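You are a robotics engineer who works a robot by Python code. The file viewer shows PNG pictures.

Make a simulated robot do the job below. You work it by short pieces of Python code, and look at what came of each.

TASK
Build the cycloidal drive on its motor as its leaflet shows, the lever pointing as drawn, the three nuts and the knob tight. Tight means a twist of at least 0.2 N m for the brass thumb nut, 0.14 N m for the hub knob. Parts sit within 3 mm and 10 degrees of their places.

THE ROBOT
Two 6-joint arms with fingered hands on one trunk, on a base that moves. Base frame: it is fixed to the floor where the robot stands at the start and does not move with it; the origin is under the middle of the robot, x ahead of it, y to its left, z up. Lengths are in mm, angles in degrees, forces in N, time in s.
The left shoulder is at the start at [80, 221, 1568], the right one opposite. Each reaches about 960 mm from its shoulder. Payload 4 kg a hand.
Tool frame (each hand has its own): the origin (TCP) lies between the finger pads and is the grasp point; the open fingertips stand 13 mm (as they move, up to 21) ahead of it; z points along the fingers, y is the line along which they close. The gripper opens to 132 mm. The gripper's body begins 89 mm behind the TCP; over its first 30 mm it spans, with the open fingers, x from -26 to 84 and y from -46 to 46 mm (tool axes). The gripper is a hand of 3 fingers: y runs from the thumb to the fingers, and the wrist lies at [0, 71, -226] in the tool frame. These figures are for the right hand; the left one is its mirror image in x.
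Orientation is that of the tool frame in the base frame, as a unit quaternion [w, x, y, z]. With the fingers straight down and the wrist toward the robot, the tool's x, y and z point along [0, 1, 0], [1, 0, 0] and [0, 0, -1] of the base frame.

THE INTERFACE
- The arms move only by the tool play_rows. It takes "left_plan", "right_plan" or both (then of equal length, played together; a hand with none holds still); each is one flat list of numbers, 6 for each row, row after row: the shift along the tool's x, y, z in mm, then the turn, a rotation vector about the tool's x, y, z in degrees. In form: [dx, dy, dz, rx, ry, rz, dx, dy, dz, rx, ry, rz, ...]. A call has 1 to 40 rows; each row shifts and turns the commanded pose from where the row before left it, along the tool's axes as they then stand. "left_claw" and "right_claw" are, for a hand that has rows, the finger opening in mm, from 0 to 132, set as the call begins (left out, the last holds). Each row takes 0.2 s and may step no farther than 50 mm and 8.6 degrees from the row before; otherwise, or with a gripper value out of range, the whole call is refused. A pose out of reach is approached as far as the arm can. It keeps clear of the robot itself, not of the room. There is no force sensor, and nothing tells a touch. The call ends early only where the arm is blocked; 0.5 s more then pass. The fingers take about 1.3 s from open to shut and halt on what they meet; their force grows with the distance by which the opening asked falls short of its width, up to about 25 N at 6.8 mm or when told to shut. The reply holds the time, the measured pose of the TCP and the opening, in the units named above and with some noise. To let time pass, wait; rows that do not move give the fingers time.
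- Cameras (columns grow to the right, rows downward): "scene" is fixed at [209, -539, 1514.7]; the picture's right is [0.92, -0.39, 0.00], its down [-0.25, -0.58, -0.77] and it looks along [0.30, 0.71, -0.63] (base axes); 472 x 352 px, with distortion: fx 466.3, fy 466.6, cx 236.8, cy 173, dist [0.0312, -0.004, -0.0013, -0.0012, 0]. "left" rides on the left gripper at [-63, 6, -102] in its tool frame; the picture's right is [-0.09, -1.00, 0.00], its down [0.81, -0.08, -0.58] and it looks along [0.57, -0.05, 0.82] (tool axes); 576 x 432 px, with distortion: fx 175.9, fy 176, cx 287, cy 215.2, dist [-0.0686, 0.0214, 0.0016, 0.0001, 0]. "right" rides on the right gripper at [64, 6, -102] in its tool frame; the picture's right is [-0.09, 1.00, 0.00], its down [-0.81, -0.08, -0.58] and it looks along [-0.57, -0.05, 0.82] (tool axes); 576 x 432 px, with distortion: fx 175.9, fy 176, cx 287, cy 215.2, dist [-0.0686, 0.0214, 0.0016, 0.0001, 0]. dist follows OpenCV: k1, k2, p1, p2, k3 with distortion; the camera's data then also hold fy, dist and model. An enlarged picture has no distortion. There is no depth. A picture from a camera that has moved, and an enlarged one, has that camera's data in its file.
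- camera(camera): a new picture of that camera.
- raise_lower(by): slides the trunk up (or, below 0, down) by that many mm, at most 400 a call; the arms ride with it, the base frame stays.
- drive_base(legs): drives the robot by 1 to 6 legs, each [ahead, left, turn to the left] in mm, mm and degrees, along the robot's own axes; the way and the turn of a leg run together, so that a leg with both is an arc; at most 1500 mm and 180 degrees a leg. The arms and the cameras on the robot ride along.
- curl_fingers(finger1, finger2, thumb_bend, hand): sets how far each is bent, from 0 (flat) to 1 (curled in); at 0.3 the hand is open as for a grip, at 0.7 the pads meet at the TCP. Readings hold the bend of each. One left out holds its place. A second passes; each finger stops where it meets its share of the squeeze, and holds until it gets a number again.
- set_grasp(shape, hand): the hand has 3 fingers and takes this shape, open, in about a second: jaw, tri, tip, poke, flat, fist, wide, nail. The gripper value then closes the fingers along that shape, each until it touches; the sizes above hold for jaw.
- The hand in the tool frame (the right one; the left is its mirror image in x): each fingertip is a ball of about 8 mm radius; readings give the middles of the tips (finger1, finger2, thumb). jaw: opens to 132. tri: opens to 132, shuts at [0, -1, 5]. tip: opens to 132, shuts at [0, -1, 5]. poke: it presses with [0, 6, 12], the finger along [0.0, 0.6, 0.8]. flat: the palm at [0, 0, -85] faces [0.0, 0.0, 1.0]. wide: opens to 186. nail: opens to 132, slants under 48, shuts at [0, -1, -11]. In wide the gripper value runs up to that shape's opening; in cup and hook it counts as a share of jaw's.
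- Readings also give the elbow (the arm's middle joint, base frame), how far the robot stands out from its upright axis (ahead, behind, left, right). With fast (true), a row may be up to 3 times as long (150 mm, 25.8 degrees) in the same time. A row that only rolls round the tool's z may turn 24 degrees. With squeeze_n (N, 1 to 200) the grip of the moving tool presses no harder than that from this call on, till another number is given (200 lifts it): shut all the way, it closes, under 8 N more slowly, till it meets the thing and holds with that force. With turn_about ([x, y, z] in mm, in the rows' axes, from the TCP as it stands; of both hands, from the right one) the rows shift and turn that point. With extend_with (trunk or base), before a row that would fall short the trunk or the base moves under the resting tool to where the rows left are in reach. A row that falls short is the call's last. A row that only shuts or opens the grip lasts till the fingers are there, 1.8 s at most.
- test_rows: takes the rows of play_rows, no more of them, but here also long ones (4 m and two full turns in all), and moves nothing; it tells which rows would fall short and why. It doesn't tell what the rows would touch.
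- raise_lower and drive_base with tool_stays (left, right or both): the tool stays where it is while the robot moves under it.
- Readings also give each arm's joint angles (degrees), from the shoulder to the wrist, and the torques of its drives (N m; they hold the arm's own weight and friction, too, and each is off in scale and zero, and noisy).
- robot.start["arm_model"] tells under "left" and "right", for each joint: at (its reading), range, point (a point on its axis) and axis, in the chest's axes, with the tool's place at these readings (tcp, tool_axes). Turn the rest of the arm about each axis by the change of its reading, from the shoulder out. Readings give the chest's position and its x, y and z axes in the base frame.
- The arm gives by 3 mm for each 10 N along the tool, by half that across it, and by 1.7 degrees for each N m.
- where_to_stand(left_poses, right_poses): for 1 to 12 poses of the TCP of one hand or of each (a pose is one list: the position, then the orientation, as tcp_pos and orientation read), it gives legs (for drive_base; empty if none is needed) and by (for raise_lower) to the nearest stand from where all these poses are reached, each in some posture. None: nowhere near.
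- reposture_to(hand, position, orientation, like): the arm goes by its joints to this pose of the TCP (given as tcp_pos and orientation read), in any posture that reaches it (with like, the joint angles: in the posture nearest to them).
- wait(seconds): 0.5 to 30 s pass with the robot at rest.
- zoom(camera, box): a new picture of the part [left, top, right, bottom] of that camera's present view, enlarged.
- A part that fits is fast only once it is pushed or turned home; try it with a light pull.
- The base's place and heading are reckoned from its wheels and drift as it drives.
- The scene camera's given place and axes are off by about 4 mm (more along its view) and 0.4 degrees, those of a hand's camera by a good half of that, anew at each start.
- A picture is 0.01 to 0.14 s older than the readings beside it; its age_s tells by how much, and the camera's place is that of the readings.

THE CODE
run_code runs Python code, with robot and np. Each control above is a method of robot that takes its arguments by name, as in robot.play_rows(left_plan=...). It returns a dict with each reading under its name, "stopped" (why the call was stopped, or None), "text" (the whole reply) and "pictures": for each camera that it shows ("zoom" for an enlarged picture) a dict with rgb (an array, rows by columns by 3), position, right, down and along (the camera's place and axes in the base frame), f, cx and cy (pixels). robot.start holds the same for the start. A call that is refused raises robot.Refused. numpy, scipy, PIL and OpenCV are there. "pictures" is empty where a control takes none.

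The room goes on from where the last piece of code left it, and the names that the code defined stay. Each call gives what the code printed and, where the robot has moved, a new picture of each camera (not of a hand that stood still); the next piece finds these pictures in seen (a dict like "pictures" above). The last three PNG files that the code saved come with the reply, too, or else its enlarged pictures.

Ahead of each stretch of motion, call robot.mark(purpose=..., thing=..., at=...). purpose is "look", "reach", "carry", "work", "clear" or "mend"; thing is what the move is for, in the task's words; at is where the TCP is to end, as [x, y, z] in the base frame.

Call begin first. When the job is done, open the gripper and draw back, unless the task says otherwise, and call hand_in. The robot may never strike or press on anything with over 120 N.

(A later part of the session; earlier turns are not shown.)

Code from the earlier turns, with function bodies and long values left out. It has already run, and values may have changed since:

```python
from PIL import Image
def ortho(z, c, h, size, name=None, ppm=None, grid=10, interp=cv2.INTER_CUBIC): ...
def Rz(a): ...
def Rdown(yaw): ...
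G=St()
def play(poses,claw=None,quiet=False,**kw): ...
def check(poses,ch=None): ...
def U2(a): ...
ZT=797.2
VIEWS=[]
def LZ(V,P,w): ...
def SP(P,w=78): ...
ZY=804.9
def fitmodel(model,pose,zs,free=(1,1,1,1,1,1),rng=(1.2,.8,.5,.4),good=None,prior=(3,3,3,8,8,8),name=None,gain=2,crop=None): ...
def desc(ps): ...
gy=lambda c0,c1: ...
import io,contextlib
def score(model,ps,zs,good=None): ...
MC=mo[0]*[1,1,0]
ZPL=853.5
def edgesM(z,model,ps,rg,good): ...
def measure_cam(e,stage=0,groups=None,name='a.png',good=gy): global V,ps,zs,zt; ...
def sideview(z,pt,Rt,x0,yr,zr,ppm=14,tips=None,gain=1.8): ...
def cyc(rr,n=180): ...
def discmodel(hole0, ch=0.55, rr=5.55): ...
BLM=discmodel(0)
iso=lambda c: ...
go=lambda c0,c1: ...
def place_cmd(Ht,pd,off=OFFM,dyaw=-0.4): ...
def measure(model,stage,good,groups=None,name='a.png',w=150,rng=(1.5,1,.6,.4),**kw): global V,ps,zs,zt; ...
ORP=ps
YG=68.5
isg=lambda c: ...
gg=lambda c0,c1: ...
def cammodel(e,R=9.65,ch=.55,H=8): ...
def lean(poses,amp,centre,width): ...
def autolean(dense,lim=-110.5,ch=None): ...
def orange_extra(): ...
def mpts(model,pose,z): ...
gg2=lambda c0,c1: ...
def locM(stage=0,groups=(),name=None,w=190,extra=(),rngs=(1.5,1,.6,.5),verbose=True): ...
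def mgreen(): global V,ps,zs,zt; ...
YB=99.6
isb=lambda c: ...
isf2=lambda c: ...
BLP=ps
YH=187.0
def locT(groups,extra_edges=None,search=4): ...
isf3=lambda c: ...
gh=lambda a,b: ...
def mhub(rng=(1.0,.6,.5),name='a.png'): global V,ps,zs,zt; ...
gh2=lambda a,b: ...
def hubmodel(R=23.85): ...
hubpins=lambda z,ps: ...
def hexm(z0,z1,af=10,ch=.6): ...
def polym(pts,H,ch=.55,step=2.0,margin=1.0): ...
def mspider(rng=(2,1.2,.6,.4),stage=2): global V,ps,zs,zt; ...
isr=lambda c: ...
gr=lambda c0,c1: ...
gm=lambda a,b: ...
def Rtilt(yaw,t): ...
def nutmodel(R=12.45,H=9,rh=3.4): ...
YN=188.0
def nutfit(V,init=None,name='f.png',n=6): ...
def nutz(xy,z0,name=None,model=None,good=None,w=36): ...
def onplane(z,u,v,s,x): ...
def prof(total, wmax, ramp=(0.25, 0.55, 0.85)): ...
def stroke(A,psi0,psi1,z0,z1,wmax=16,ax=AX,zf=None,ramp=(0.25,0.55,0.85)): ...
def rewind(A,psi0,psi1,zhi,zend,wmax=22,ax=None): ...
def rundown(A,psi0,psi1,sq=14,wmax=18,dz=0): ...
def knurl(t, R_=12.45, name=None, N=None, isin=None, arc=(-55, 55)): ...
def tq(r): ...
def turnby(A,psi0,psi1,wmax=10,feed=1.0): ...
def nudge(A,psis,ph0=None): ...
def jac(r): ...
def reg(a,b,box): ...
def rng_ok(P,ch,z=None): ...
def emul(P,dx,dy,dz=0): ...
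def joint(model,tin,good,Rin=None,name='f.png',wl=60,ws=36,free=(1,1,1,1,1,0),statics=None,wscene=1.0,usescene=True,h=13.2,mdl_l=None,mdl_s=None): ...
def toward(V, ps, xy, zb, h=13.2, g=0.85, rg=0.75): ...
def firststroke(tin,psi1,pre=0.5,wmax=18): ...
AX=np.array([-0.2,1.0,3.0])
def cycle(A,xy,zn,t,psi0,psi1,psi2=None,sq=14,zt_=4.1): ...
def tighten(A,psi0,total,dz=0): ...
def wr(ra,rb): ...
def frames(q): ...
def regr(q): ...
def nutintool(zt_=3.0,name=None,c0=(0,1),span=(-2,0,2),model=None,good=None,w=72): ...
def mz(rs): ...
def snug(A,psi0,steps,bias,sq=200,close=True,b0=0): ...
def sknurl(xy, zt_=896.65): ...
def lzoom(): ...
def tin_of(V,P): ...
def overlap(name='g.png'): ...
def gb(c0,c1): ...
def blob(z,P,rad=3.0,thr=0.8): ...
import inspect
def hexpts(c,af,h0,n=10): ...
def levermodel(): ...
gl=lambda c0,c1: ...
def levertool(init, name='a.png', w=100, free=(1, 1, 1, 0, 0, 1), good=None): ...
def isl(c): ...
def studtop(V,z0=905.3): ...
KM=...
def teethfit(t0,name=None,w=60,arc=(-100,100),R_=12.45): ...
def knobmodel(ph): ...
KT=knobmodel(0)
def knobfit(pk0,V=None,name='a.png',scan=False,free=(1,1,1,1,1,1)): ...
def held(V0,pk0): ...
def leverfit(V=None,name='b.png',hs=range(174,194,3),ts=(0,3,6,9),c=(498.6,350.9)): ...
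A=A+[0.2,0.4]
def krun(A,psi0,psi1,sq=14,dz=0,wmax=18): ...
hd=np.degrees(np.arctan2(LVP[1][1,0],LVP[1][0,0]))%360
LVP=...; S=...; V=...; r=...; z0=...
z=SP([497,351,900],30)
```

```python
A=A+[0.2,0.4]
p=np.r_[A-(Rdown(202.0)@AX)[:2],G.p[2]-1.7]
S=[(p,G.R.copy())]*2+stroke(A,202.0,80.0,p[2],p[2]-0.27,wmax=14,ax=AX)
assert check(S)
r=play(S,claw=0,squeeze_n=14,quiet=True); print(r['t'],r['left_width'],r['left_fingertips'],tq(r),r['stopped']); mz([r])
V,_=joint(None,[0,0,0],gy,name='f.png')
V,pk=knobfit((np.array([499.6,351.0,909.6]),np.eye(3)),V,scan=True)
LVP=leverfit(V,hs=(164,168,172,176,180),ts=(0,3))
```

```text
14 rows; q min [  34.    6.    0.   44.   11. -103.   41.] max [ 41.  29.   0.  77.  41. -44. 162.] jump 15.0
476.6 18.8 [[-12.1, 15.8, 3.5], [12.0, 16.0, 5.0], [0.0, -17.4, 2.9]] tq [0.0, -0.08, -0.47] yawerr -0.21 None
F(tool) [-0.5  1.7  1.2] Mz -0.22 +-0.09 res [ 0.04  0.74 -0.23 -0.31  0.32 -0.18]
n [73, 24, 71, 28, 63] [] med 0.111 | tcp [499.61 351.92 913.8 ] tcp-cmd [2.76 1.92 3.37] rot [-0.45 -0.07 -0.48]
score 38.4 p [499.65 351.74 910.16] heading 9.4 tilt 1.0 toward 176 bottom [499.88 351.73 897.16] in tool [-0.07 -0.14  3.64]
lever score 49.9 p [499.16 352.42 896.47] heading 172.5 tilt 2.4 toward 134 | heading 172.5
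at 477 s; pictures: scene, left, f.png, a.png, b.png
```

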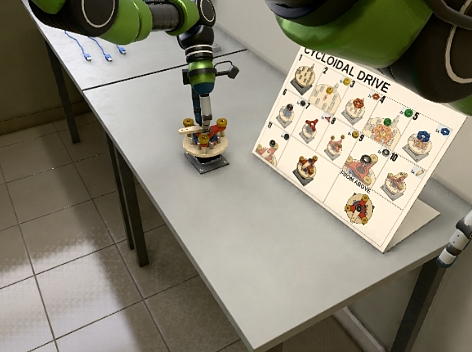

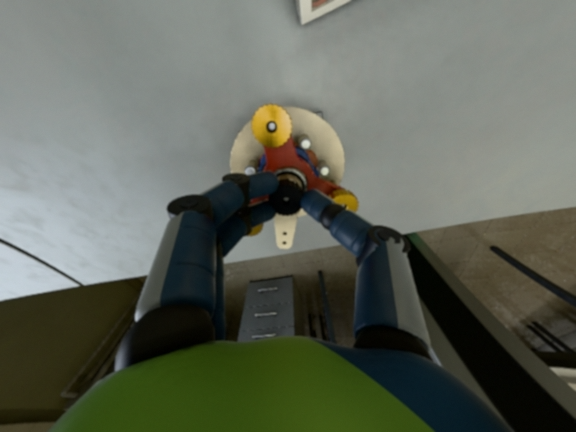

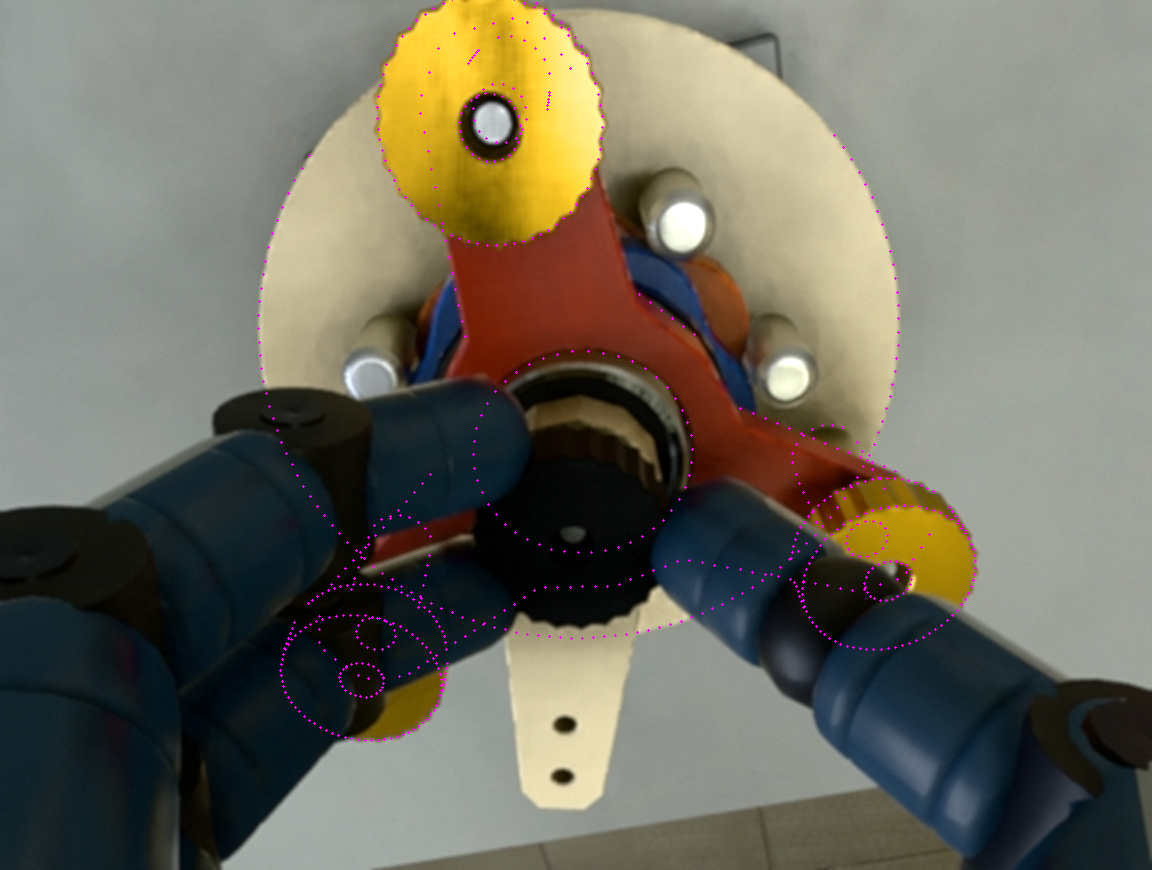

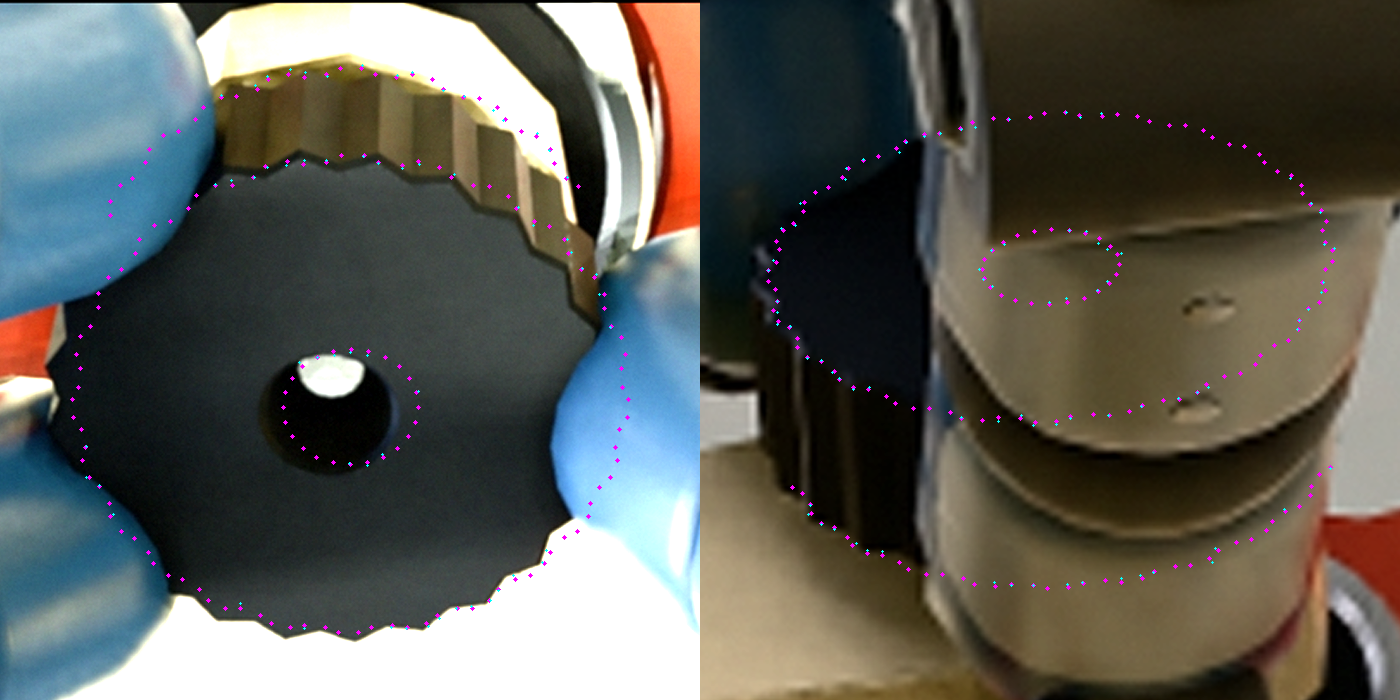

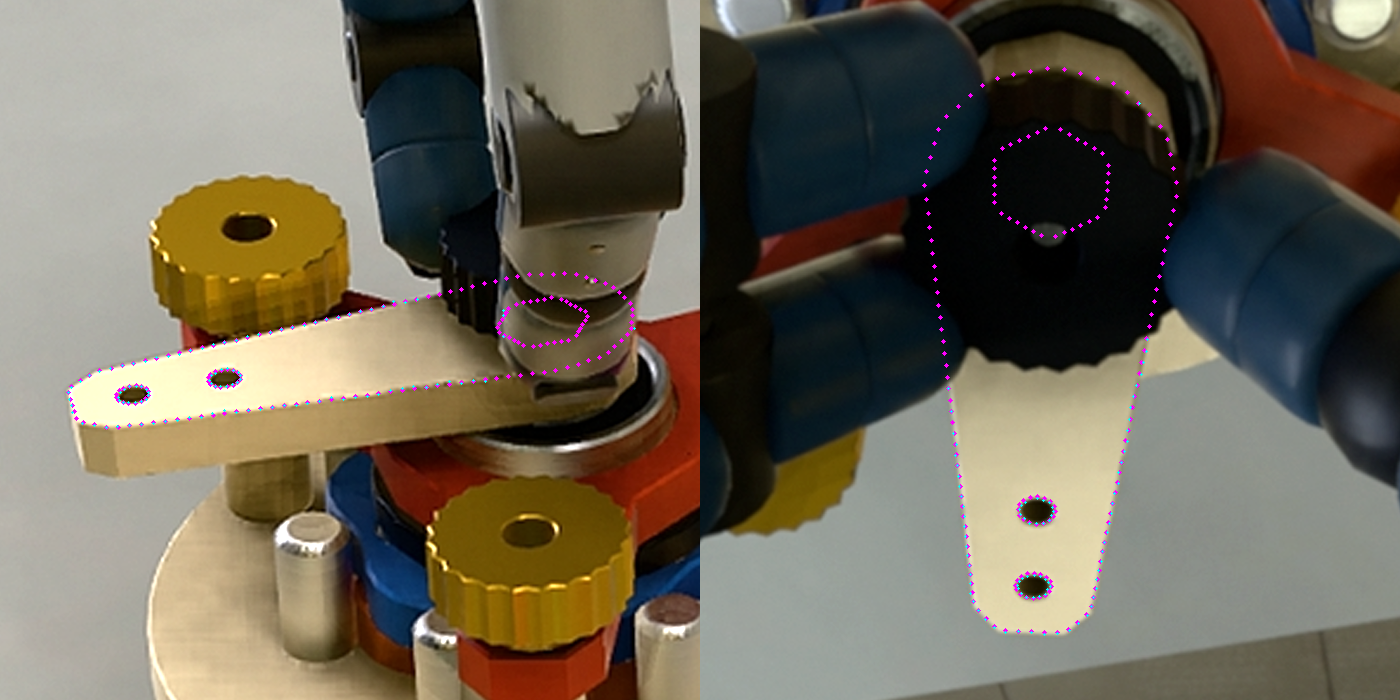

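```python
names=[k for k,v in globals().items() if not k.startswith('_') and not inspect.ismodule(v)]
print(' '.join(sorted(names)))
zs=SP([499.5,351,868],52); Image.fromarray(np.clip((zs['rgb']/255.)**0.75*255,0,255).astype(np.uint8)).resize((1180,880),Image.LANCZOS).save('s.png')
zl=LZ(V,[512,351,866],100); O=ortho(zl,(499.5,351.3),866,90,name='o.png')
```

```text
A A0 A0b A1 A1b A1c A2 A2c AM AX Ax BC BL BL6 BLM BLP BM BOX BP BR C C0 CAMR CAMT CB CubicSpline D DYAW G GB GC GCC GG GH GM GN GO GP GS H0 HC HELD HT HUBC HUBP HV HX Ht IDX J Ji KM KP KT L L0 L1 L1v L2 L2v LG LM LP LV LVM LVP LZ MC MPOSE MY NM O O1 O2 OBS OC OFF OFFM OFFP OR6 ORM ORP Os P P0 PAR PINS PN POSE POSE0 PSK PSL PchipInterpolator Pt Pw Q R R0 R1 R2q RD RG RLT RT Ra Rb Rc Rdown Rend Rg Rgoal Rl Rn Rot Rr Rt Rt0 Rtilt Rtool Rup Rz S S0 SG SIG SM SP SPM SPN SPP ST STAT STUD SZ Slerp St T TA TK TL TQ TT U2 V VA VB VHEX VHEX2 VIEWS VZ Vg W Wh Wt X YB YC YG YH YJ YN YS Z ZHEX ZHEX2 ZPL ZT ZY a a7 aik aligned anyg at autolean az b b0 b1 b_t best bez blob c c0 c1 c2 c3 camR cammodel cc ch ch0 check chest circ circfit contact ctrl cy_ cyc cycle d dense desc detect discmodel drawballs dx dy dz e e1 e2 e4 edgesM elev emul er err eu ex f firststroke fitmodel fk fn frames fromcam fs g g1 g2 gb gg gg2 gh gh2 gl gm go goal gr gy h hd held hexm hexpts hov hp hubmodel hubpins hubpins0 hx i i2 ids idx idx_ ik im imA imB ims init inside intool isb isdark isf2 isf3 isfinger isg isl iso isr isy it jac joint k knobfit knobmodel knurl krun l lc lean least_squares leverfit levermodel levertool lift line linefit lmarks locM locT locate lzoom m mask measure measure_cam mgreen mhub mid mn mo mont motormodel motorpts mpts mspider multifit mz n n1 n2 n3 nm nn nudge nutfit nutintool nutmodel nutz o o2w off ok okq onplane onz orange_extra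 ortho osave out outl overlap p p0 p1 p2 pT p_ pa path pb pc pd pg pgr ph ph1 ph2 pins pix pix_ pk place_cmd play pm pn pnp po polym poses posts pre prof proj ps ps1 ps2 psb psi psl pst pt ptm pts q q0 q1 q2R qs r rA rB r_ ra ray rays rb rect ref refp reg regr res resample rewind rng rng_ok robot rows_from rr rs rt runBA rundown s sa samp sb score seen seg sh show side sideview sig sknurl snug sp st stroke studs studtop sv sx t t0 t1 t2 tb tcp tcpmap teethfit test tgt th tighten tiles tin tin_of tips tocam toolview top toward tp tq tri turnby tv u up up_t uv v vert w w2o w_ wall want withpose wr x y y1 yaw1 yawof yawscan ye yel ys z z0 z1 z2 z3 zM zS zat zb zc zf zfit zg zgr zgs zh zk zl zl_ zm zn zn_ zoomP zs zsA zsB zs_ zt zt2 zw
at 477 s; pictures: s.png, o.png
```

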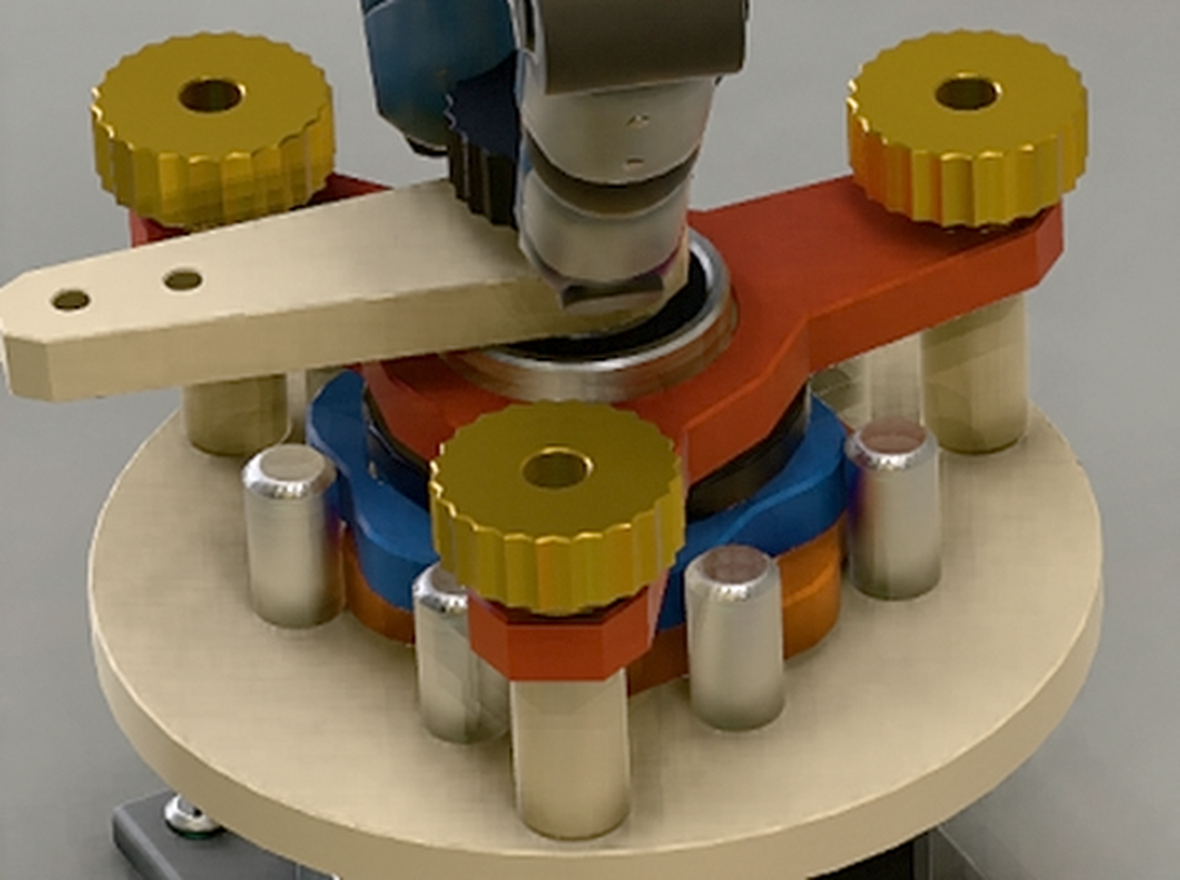

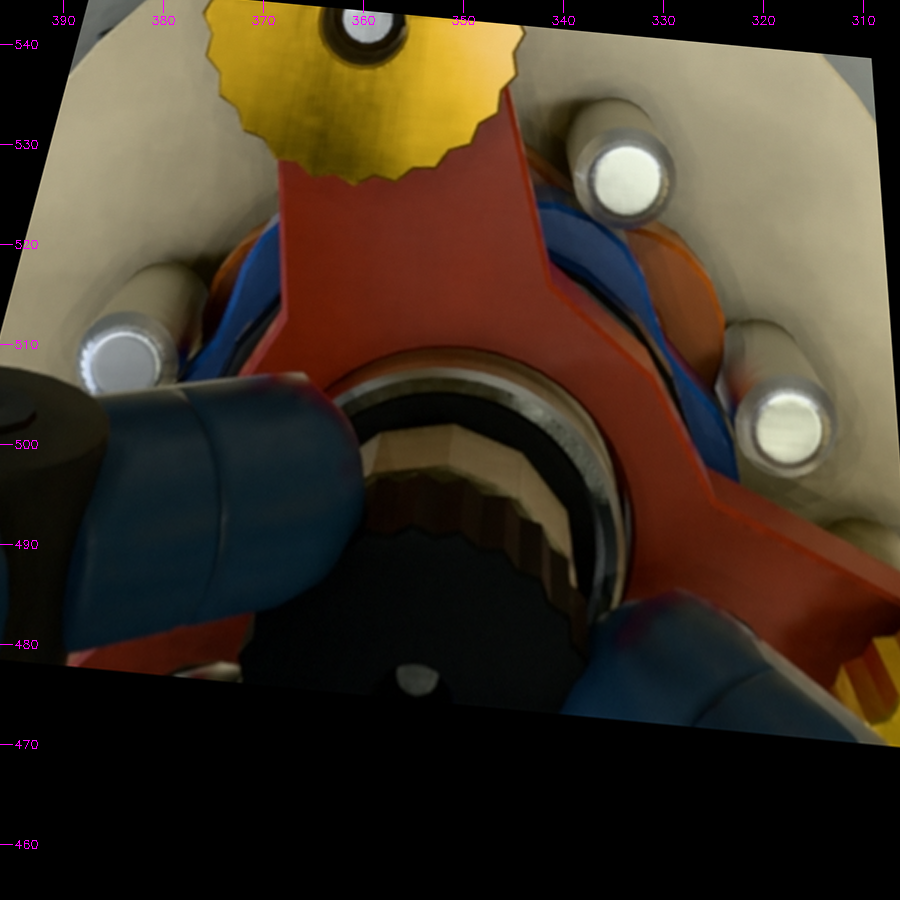

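```python
for nm_ in ('BLP','ORP','HUBP','SPP','MPOSE','POSE','POSE0'):
    v=globals()[nm_]
    try: print(nm_,desc(v))
    except Exception as e: print(nm_,type(v),str(v)[:300])
for nm_ in ('BLM','ORM','BL6','OR6','BL'):
    v=globals()[nm_]
    try: print(nm_,[(len(m['P']),m['kind'],np.linalg.norm(m['P'][:,:2],axis=1).min().round(1),np.linalg.norm(m['P'][:,:2],axis=1).max().round(1),m['P'][0,2]) for m in v])
    except Exception as e: print(nm_,type(v),str(v)[:400])
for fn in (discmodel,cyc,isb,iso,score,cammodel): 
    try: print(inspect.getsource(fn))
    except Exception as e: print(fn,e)
print(type(VIEWS),len(VIEWS), ZPL, ZT, ZY, YH, YB, YG, YN)
import os; print(sorted(os.listdir('.'))[-30:], len(os.listdir('.')))
```

```text
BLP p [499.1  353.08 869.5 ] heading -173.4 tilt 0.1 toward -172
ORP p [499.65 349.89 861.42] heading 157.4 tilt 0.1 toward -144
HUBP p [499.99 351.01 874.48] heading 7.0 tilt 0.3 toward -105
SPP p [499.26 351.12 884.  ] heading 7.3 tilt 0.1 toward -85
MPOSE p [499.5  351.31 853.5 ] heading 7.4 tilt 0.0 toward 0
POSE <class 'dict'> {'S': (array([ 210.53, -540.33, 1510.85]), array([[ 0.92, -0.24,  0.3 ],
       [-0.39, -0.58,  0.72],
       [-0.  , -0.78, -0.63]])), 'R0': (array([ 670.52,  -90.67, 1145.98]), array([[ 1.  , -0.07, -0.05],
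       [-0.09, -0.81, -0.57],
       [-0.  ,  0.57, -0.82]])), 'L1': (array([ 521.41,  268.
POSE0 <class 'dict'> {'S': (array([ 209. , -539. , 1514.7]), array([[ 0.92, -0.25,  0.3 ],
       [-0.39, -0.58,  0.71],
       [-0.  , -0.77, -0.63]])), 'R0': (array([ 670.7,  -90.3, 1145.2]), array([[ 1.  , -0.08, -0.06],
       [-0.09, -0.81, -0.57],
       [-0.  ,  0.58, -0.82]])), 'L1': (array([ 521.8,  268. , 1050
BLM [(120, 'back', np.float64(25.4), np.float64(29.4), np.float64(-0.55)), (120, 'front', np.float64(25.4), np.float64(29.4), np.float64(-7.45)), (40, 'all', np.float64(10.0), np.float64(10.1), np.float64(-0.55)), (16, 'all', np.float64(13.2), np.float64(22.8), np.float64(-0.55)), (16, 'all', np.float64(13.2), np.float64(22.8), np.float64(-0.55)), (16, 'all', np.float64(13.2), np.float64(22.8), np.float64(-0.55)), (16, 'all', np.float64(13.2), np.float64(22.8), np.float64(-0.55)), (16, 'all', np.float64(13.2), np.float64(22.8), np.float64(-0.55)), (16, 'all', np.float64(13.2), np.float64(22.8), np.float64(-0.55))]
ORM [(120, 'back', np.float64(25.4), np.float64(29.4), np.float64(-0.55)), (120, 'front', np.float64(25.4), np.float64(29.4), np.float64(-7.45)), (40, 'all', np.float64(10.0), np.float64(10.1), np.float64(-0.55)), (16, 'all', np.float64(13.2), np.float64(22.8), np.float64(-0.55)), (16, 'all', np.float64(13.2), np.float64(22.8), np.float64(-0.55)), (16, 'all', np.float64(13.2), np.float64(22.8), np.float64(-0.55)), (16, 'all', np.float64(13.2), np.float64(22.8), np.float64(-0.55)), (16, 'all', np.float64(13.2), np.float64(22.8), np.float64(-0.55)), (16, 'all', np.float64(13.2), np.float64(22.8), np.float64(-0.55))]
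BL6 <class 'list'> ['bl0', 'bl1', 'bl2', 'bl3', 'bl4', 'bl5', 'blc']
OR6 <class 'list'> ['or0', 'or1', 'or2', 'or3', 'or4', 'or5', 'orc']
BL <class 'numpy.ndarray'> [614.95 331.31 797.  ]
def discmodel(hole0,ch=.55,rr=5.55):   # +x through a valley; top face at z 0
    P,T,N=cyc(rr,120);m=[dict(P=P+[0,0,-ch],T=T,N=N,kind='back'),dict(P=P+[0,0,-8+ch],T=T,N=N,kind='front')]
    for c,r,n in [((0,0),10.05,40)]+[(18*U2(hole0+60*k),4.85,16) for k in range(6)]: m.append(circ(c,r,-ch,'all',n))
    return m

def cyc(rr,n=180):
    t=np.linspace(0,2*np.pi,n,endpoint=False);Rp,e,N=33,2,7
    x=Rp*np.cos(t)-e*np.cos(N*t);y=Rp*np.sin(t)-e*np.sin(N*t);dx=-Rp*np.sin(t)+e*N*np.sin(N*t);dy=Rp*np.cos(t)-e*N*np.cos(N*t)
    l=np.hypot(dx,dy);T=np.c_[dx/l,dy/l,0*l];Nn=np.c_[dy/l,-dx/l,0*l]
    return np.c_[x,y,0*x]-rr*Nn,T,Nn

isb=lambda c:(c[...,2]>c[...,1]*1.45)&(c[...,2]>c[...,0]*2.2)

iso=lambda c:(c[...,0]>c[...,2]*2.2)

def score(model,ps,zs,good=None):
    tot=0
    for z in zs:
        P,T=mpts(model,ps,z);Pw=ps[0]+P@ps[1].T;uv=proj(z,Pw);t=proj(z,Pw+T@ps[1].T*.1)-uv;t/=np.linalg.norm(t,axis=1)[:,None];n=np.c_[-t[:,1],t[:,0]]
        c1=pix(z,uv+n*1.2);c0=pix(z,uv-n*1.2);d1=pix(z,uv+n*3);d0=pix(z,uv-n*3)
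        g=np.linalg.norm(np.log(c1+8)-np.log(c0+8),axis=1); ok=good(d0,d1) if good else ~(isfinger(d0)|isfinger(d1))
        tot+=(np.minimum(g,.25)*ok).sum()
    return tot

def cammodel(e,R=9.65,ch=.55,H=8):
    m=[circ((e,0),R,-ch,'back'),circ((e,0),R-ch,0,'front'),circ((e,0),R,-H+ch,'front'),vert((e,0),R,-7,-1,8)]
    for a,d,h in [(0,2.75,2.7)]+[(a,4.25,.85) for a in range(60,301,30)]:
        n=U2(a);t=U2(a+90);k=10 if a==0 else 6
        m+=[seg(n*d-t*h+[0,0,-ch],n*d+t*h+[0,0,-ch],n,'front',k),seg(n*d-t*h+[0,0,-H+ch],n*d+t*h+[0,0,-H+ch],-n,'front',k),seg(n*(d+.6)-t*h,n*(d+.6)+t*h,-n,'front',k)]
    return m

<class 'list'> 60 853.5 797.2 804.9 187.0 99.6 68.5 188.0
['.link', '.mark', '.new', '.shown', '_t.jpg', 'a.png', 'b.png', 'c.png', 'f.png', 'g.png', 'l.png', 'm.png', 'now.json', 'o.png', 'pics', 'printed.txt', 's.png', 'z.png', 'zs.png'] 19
at 477 s; pictures: none, as the robot has not moved
```

```python
def isblue(c): return (c[...,2]>c[...,1]*1.5)&(c[...,2]>c[...,0]*3.0)&(c[...,2]>45)
def isorange(c): return (c[...,0]>c[...,2]*3.0)&(c[...,1]>c[...,0]*.36)&(c[...,1]<c[...,0]*.62)&(c[...,0]>50)
gbl=lambda a,b:isblue(a)^isblue(b)
gor=lambda a,b:isorange(a)^isorange(b)
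def discs(Z,name='a.png',rng_=range(-70,41,10)):
    out=[]
    for nm_,P0_,good in (('blue',BLP,gbl),('orange',ORP,gor)):
        e0=P0_[0][:2]-MC[:2]; a0=np.degrees(np.arctan2(e0[1],e0[0])); h0=np.degrees(np.arctan2(P0_[1][1,0],P0_[1][0,0])); res=[]
        for dh in np.arange(-14,8.1,2):
            p0=np.r_[MC[:2]+2*U2(a0-6*dh)[:2],P0_[0][2]]
            with contextlib.redirect_stdout(io.StringIO()):
                try: p_=fitmodel(BLM[:2],(p0,Rz(h0+dh)),Z,free=(1,1,0,0,0,1),good=good,rng=(.9,.6,.4),prior=(.7,.7,1,1,1,2))
                except Exception: continue
            res.append((score(BLM[:2],p_,Z,good),p_))
        res.sort(key=lambda x:-x[0])
        for s,p_ in res[:3]:
            e=p_[0][:2]-MC[:2]; print(nm_,'%.1f'%s,p_[0].round(2),'turned %.1f'%(((np.degrees(np.arctan2(p_[1][1,0],p_[1][0,0]))-h0+180)%360)-180),'ecc %.2f at %.0f (was %.0f)'%(np.linalg.norm(e),np.degrees(np.arctan2(e[1],e[0])),a0))
        with contextlib.redirect_stdout(io.StringIO()): p_=fitmodel(BLM[:2],res[0][1],Z,free=(1,1,0,0,0,1),good=good,rng=(.4,),name=name if nm_=='blue' else 'b.png',gain=1.6)
        out.append(p_)
    return out
zs=SP([499.5,351,864],44); zl=LZ(V,[508,351,866],100)
DB,DO=discs([zs,zl])
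```

```text
blue 4.5 [498.03 353.1  869.5 ] turned -8.1 ecc 2.32 at 129 (was 103)
blue 4.4 [498.02 353.16 869.5 ] turned -8.4 ecc 2.37 at 129 (was 103)
blue 4.4 [498.02 353.16 869.5 ] turned -8.3 ecc 2.37 at 129 (was 103)
orange 5.9 [500.46 350.17 861.42] turned -7.6 ecc 1.49 at -50 (was -84)
orange 5.6 [500.46 350.16 861.42] turned -7.9 ecc 1.50 at -50 (was -84)
orange 5.5 [500.46 350.16 861.42] turned -7.7 ecc 1.50 at -50 (was -84)
at 477 s; pictures: a.png, b.png
```

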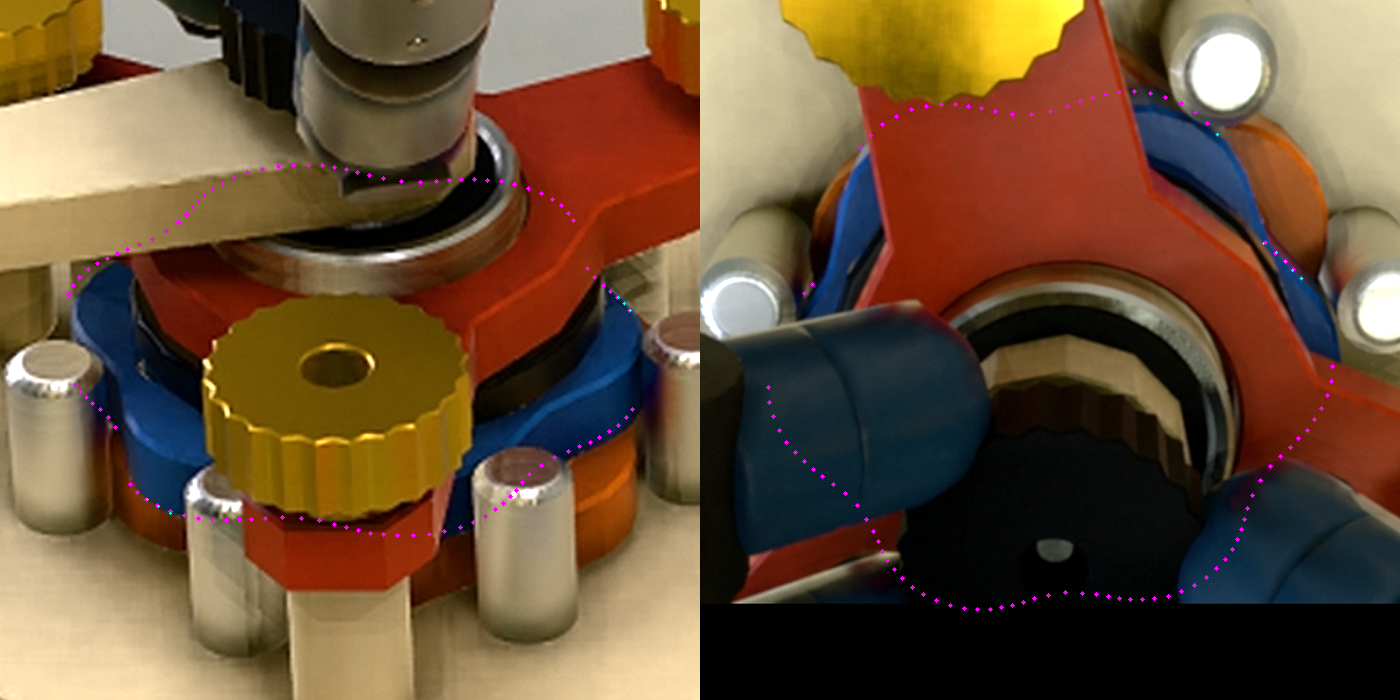

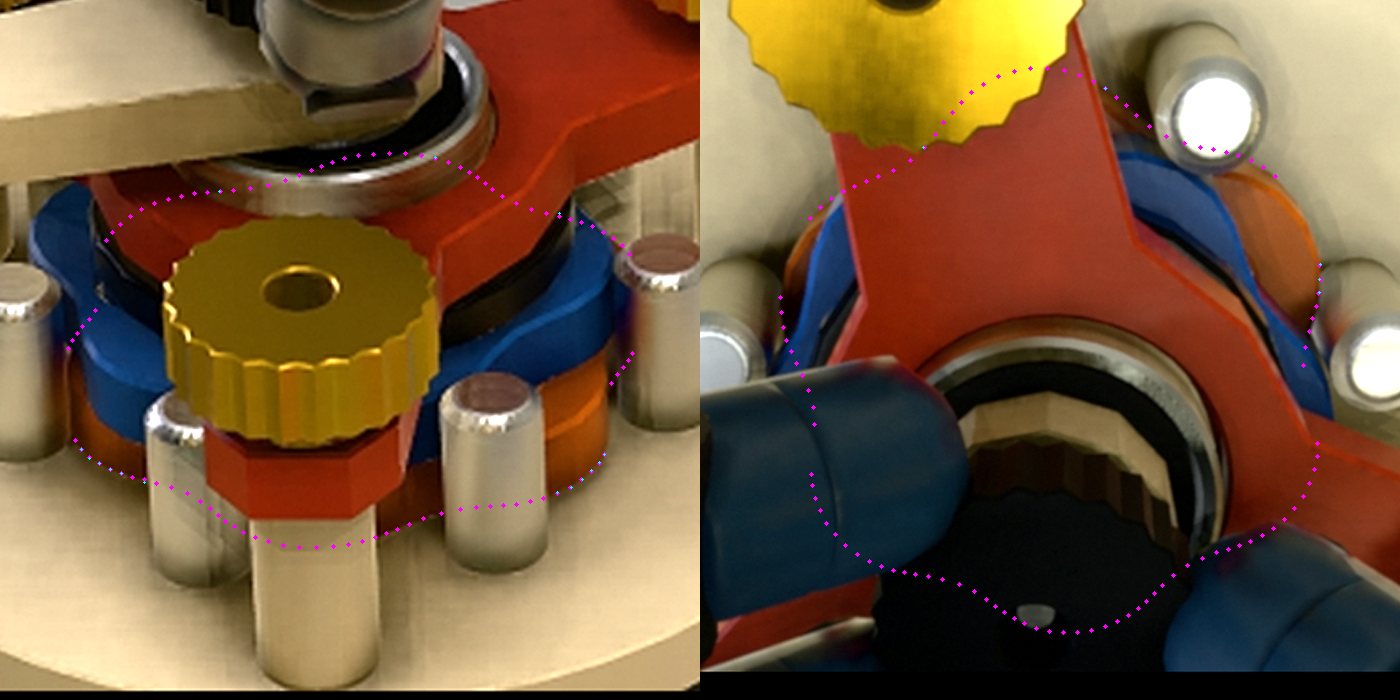

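```python
print(len(os.listdir('pics')), sorted(os.listdir('pics'))[-6:])
for i in range(3):
    V2,_=joint(None,[0,0,0],gy,name=None)
rr_=robot.camera(camera='scene'); print({k:v for k,v in rr_.items() if k not in('pictures',)})
```

```text
3026 ['997_right.json', '997_right.png', '997_scene.json', '997_scene.png', '999_left.json', '999_left.png']
n [74, 26, 74, 28, 63] [] med 0.114 | tcp [499.57 351.92 913.75] tcp-cmd [2.72 1.92 3.32] rot [-0.46 -0.14 -0.47]
n [77, 21, 71, 27, 66] [] med 0.121 | tcp [499.57 351.91 913.79] tcp-cmd [2.72 1.91 3.36] rot [-0.45 -0.13 -0.49]
n [72, 23, 71, 27, 63] [] med 0.116 | tcp [499.56 351.9  913.75] tcp-cmd [2.71 1.9  3.32] rot [-0.44 -0.16 -0.46]
{'stopped': None, 'text': 'taken', 'taken': ''}
at 477 s; pictures: 1408_zoom.png, 1410_zoom.png, 1412_zoom.png
```

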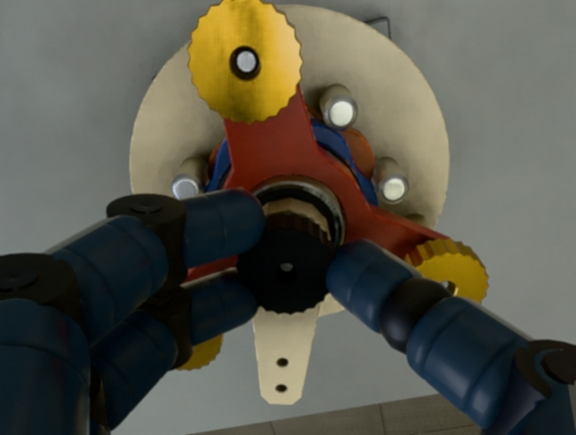

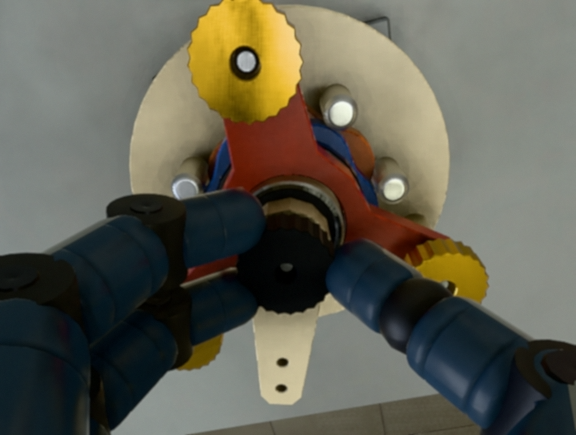

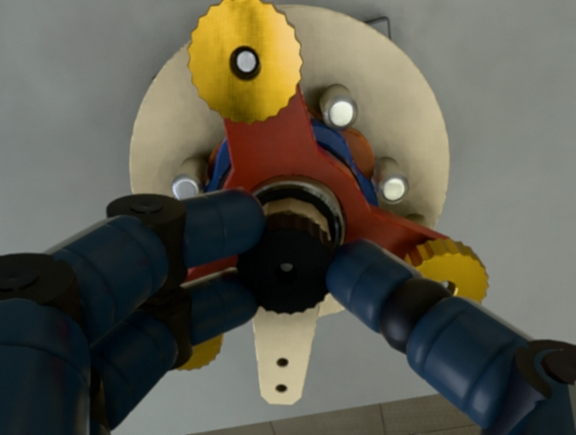

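```python
def kphase(V,c,name=None):
    # knob in the hand camera alone, level, at its known height
    zl=LZ(V,np.array(c)-[0,0,2],64); res=[]
    for ph in (0,4,8,12):
      for dx,dy in ((0,0),(.7,0),(-.7,0),(0,.7),(0,-.7)):
        with contextlib.redirect_stdout(io.StringIO()):
            p_=fitmodel(KT,(np.array(c)+[dx,dy,0],Rz(ph)),[zl],good=gh2,rng=(.6,.4,.3),free=(1,1,1,0,0,1),prior=(2,2,.5,1,1,8))
        res.append((score(KT,p_,[zl],gh2),p_))
    s,p_=max(res,key=lambda x:x[0])
    with contextlib.redirect_stdout(io.StringIO()): p_=fitmodel(KT,p_,[zl],good=gh2,rng=(.3,.25),name=name,gain=3,free=(1,1,1,0,0,1),prior=(2,2,.5,1,1,8))
    print('knob score %.1f'%s,p_[0].round(2),'phase %.1f'%(np.degrees(np.arctan2(p_[1][1,0],p_[1][0,0]))%15),'in tool',tin_of(V,p_[0]).round(2)); return p_
pk=kphase(V,[499.6,352.4,909.6],'a.png')
tz=tin_of(V,pk[0])[2]
p1=G.p+[0,0,-(tz-1.8)]
r=play([(G.p.copy(),G.R),(G.p+(p1-G.p)*.4,G.R),(p1,G.R)],claw=24,quiet=True); print(r['t'],r['left_width'],tq(r))
V,_=joint(None,[0,0,0],gy,name=None)
pk=kphase(V,[499.6,352.0,909.6],'c.png')
LVP=leverfit(V,hs=(170,173,176),ts=(0,3),c=(499,351.8))
```

```text
knob score 27.3 [499.9  352.67 910.88] phase 14.4 in tool [-0.14  0.81  2.91]
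478.0 23.5 tq [0.21, -0.19, -0.27] yawerr -0.44
n [81, 18, 68, 41, 58] [] med 0.117 | tcp [499.79 352.54 912.99] tcp-cmd [2.94 2.53 3.67] rot [-0.43 -0.13 -0.61]
knob score 33.5 [499.98 352.53 910.74] phase 0.5 in tool [-0.18  0.04  2.25]
lever score 51.7 p [499.18 352.32 896.51] heading 173.1 tilt 2.7 toward 137 | heading 173.1
at 478 s; pictures: scene, left, a.png, c.png, b.png
```

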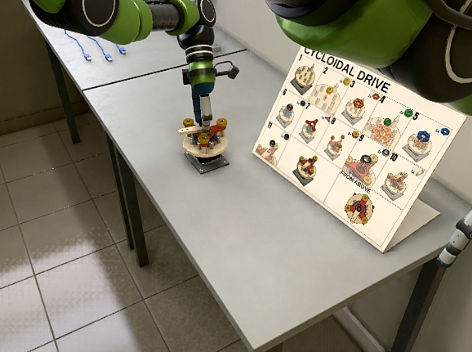

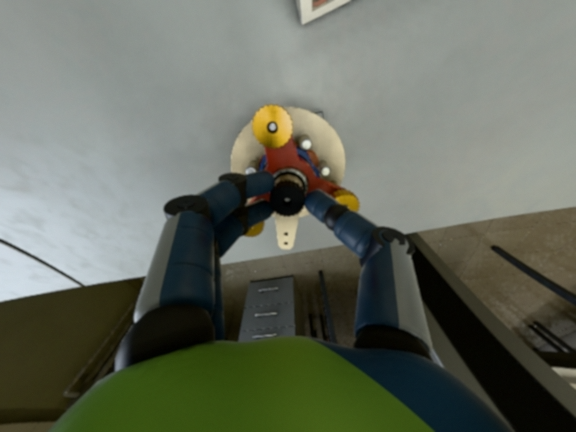

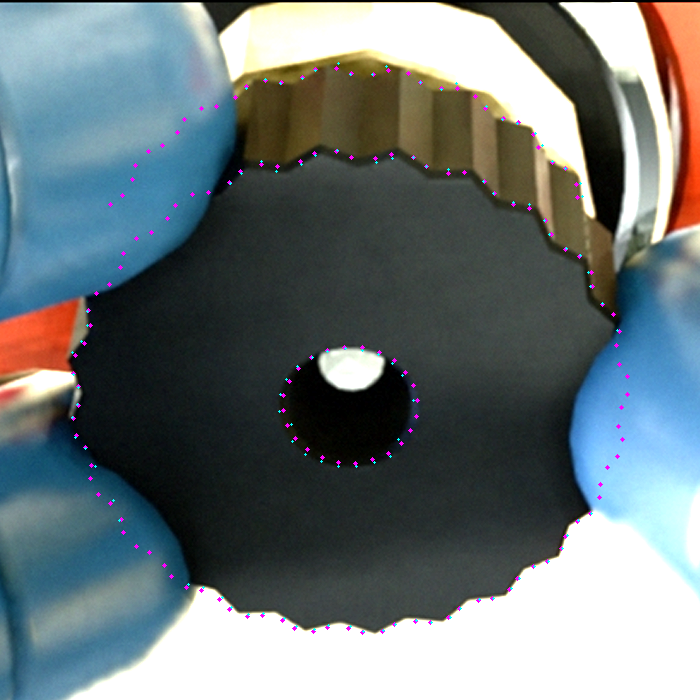

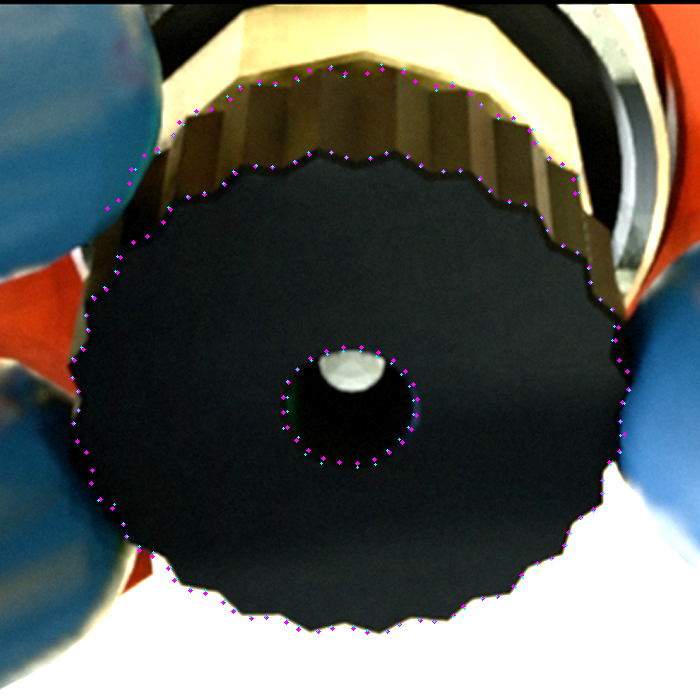

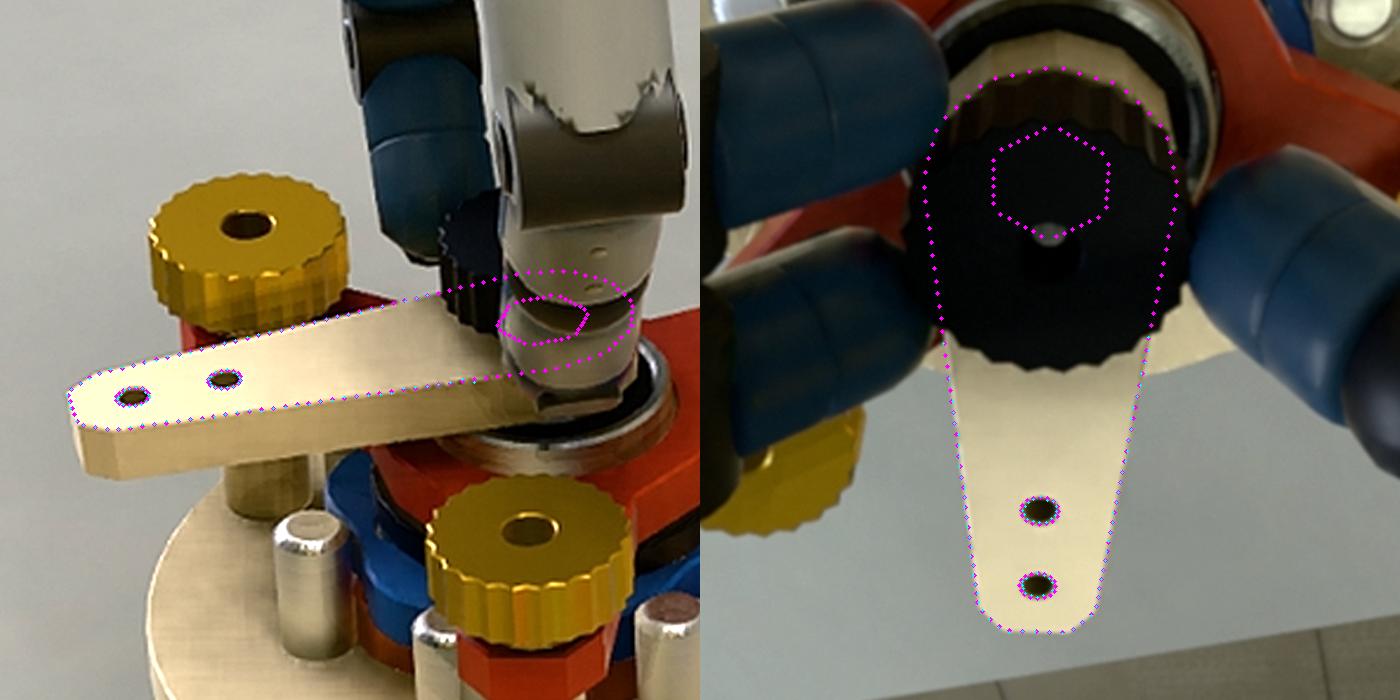

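```python
p1=G.p+[0,0,-1.6]
r=play([(p1,G.R)],quiet=True)
A2=(G.p+G.R@AX)[:2]
ang=80-np.cumsum([2,4,4,3,2,1])
S=[(G.p.copy(),G.R.copy())]*2+[(np.r_[A2-(Rdown(a)@AX)[:2],G.p[2]],Rdown(a)) for a in ang]
r=play(S,claw=0,squeeze_n=200,quiet=True); print(r['t'],r['left_width'],r['left_fingertips'],tq(r)); mz([r])
V,_=joint(None,[0,0,0],gy,name='f.png')
pk=kphase(V,[499.8,352.2,909.6],'c.png')
LVP=leverfit(V,hs=(158,162,166,170,173),ts=(0,3),c=(499,351.8))
```

```text
480.7 17.9 [[-11.4, 13.0, 4.8], [12.2, 11.9, 5.3], [0.3, -18.4, 2.7]] tq [0.53, -0.7, -0.54] yawerr -0.13
F(tool) [-0.9 -0.7 -1.8] Mz -0.19 +-0.09 res [-0.57  0.38  0.98  0.28 -0.21 -0.25]
n [61, 41, 86, 75, 107] [] med 0.117 | tcp [499.72 353.34 910.68] tcp-cmd [3.12 3.2  2.97] rot [-0.1  -0.22 -0.6 ]
knob score 29.7 [499.97 351.16 910.2 ] phase 11.9 in tool [-1.19 -1.83  0.48]
lever score 50.2 p [499.44 351.77 896.16] heading 171.3 tilt 1.4 toward 147 | heading 171.3
at 481 s; pictures: scene, left, f.png, c.png, b.png
```

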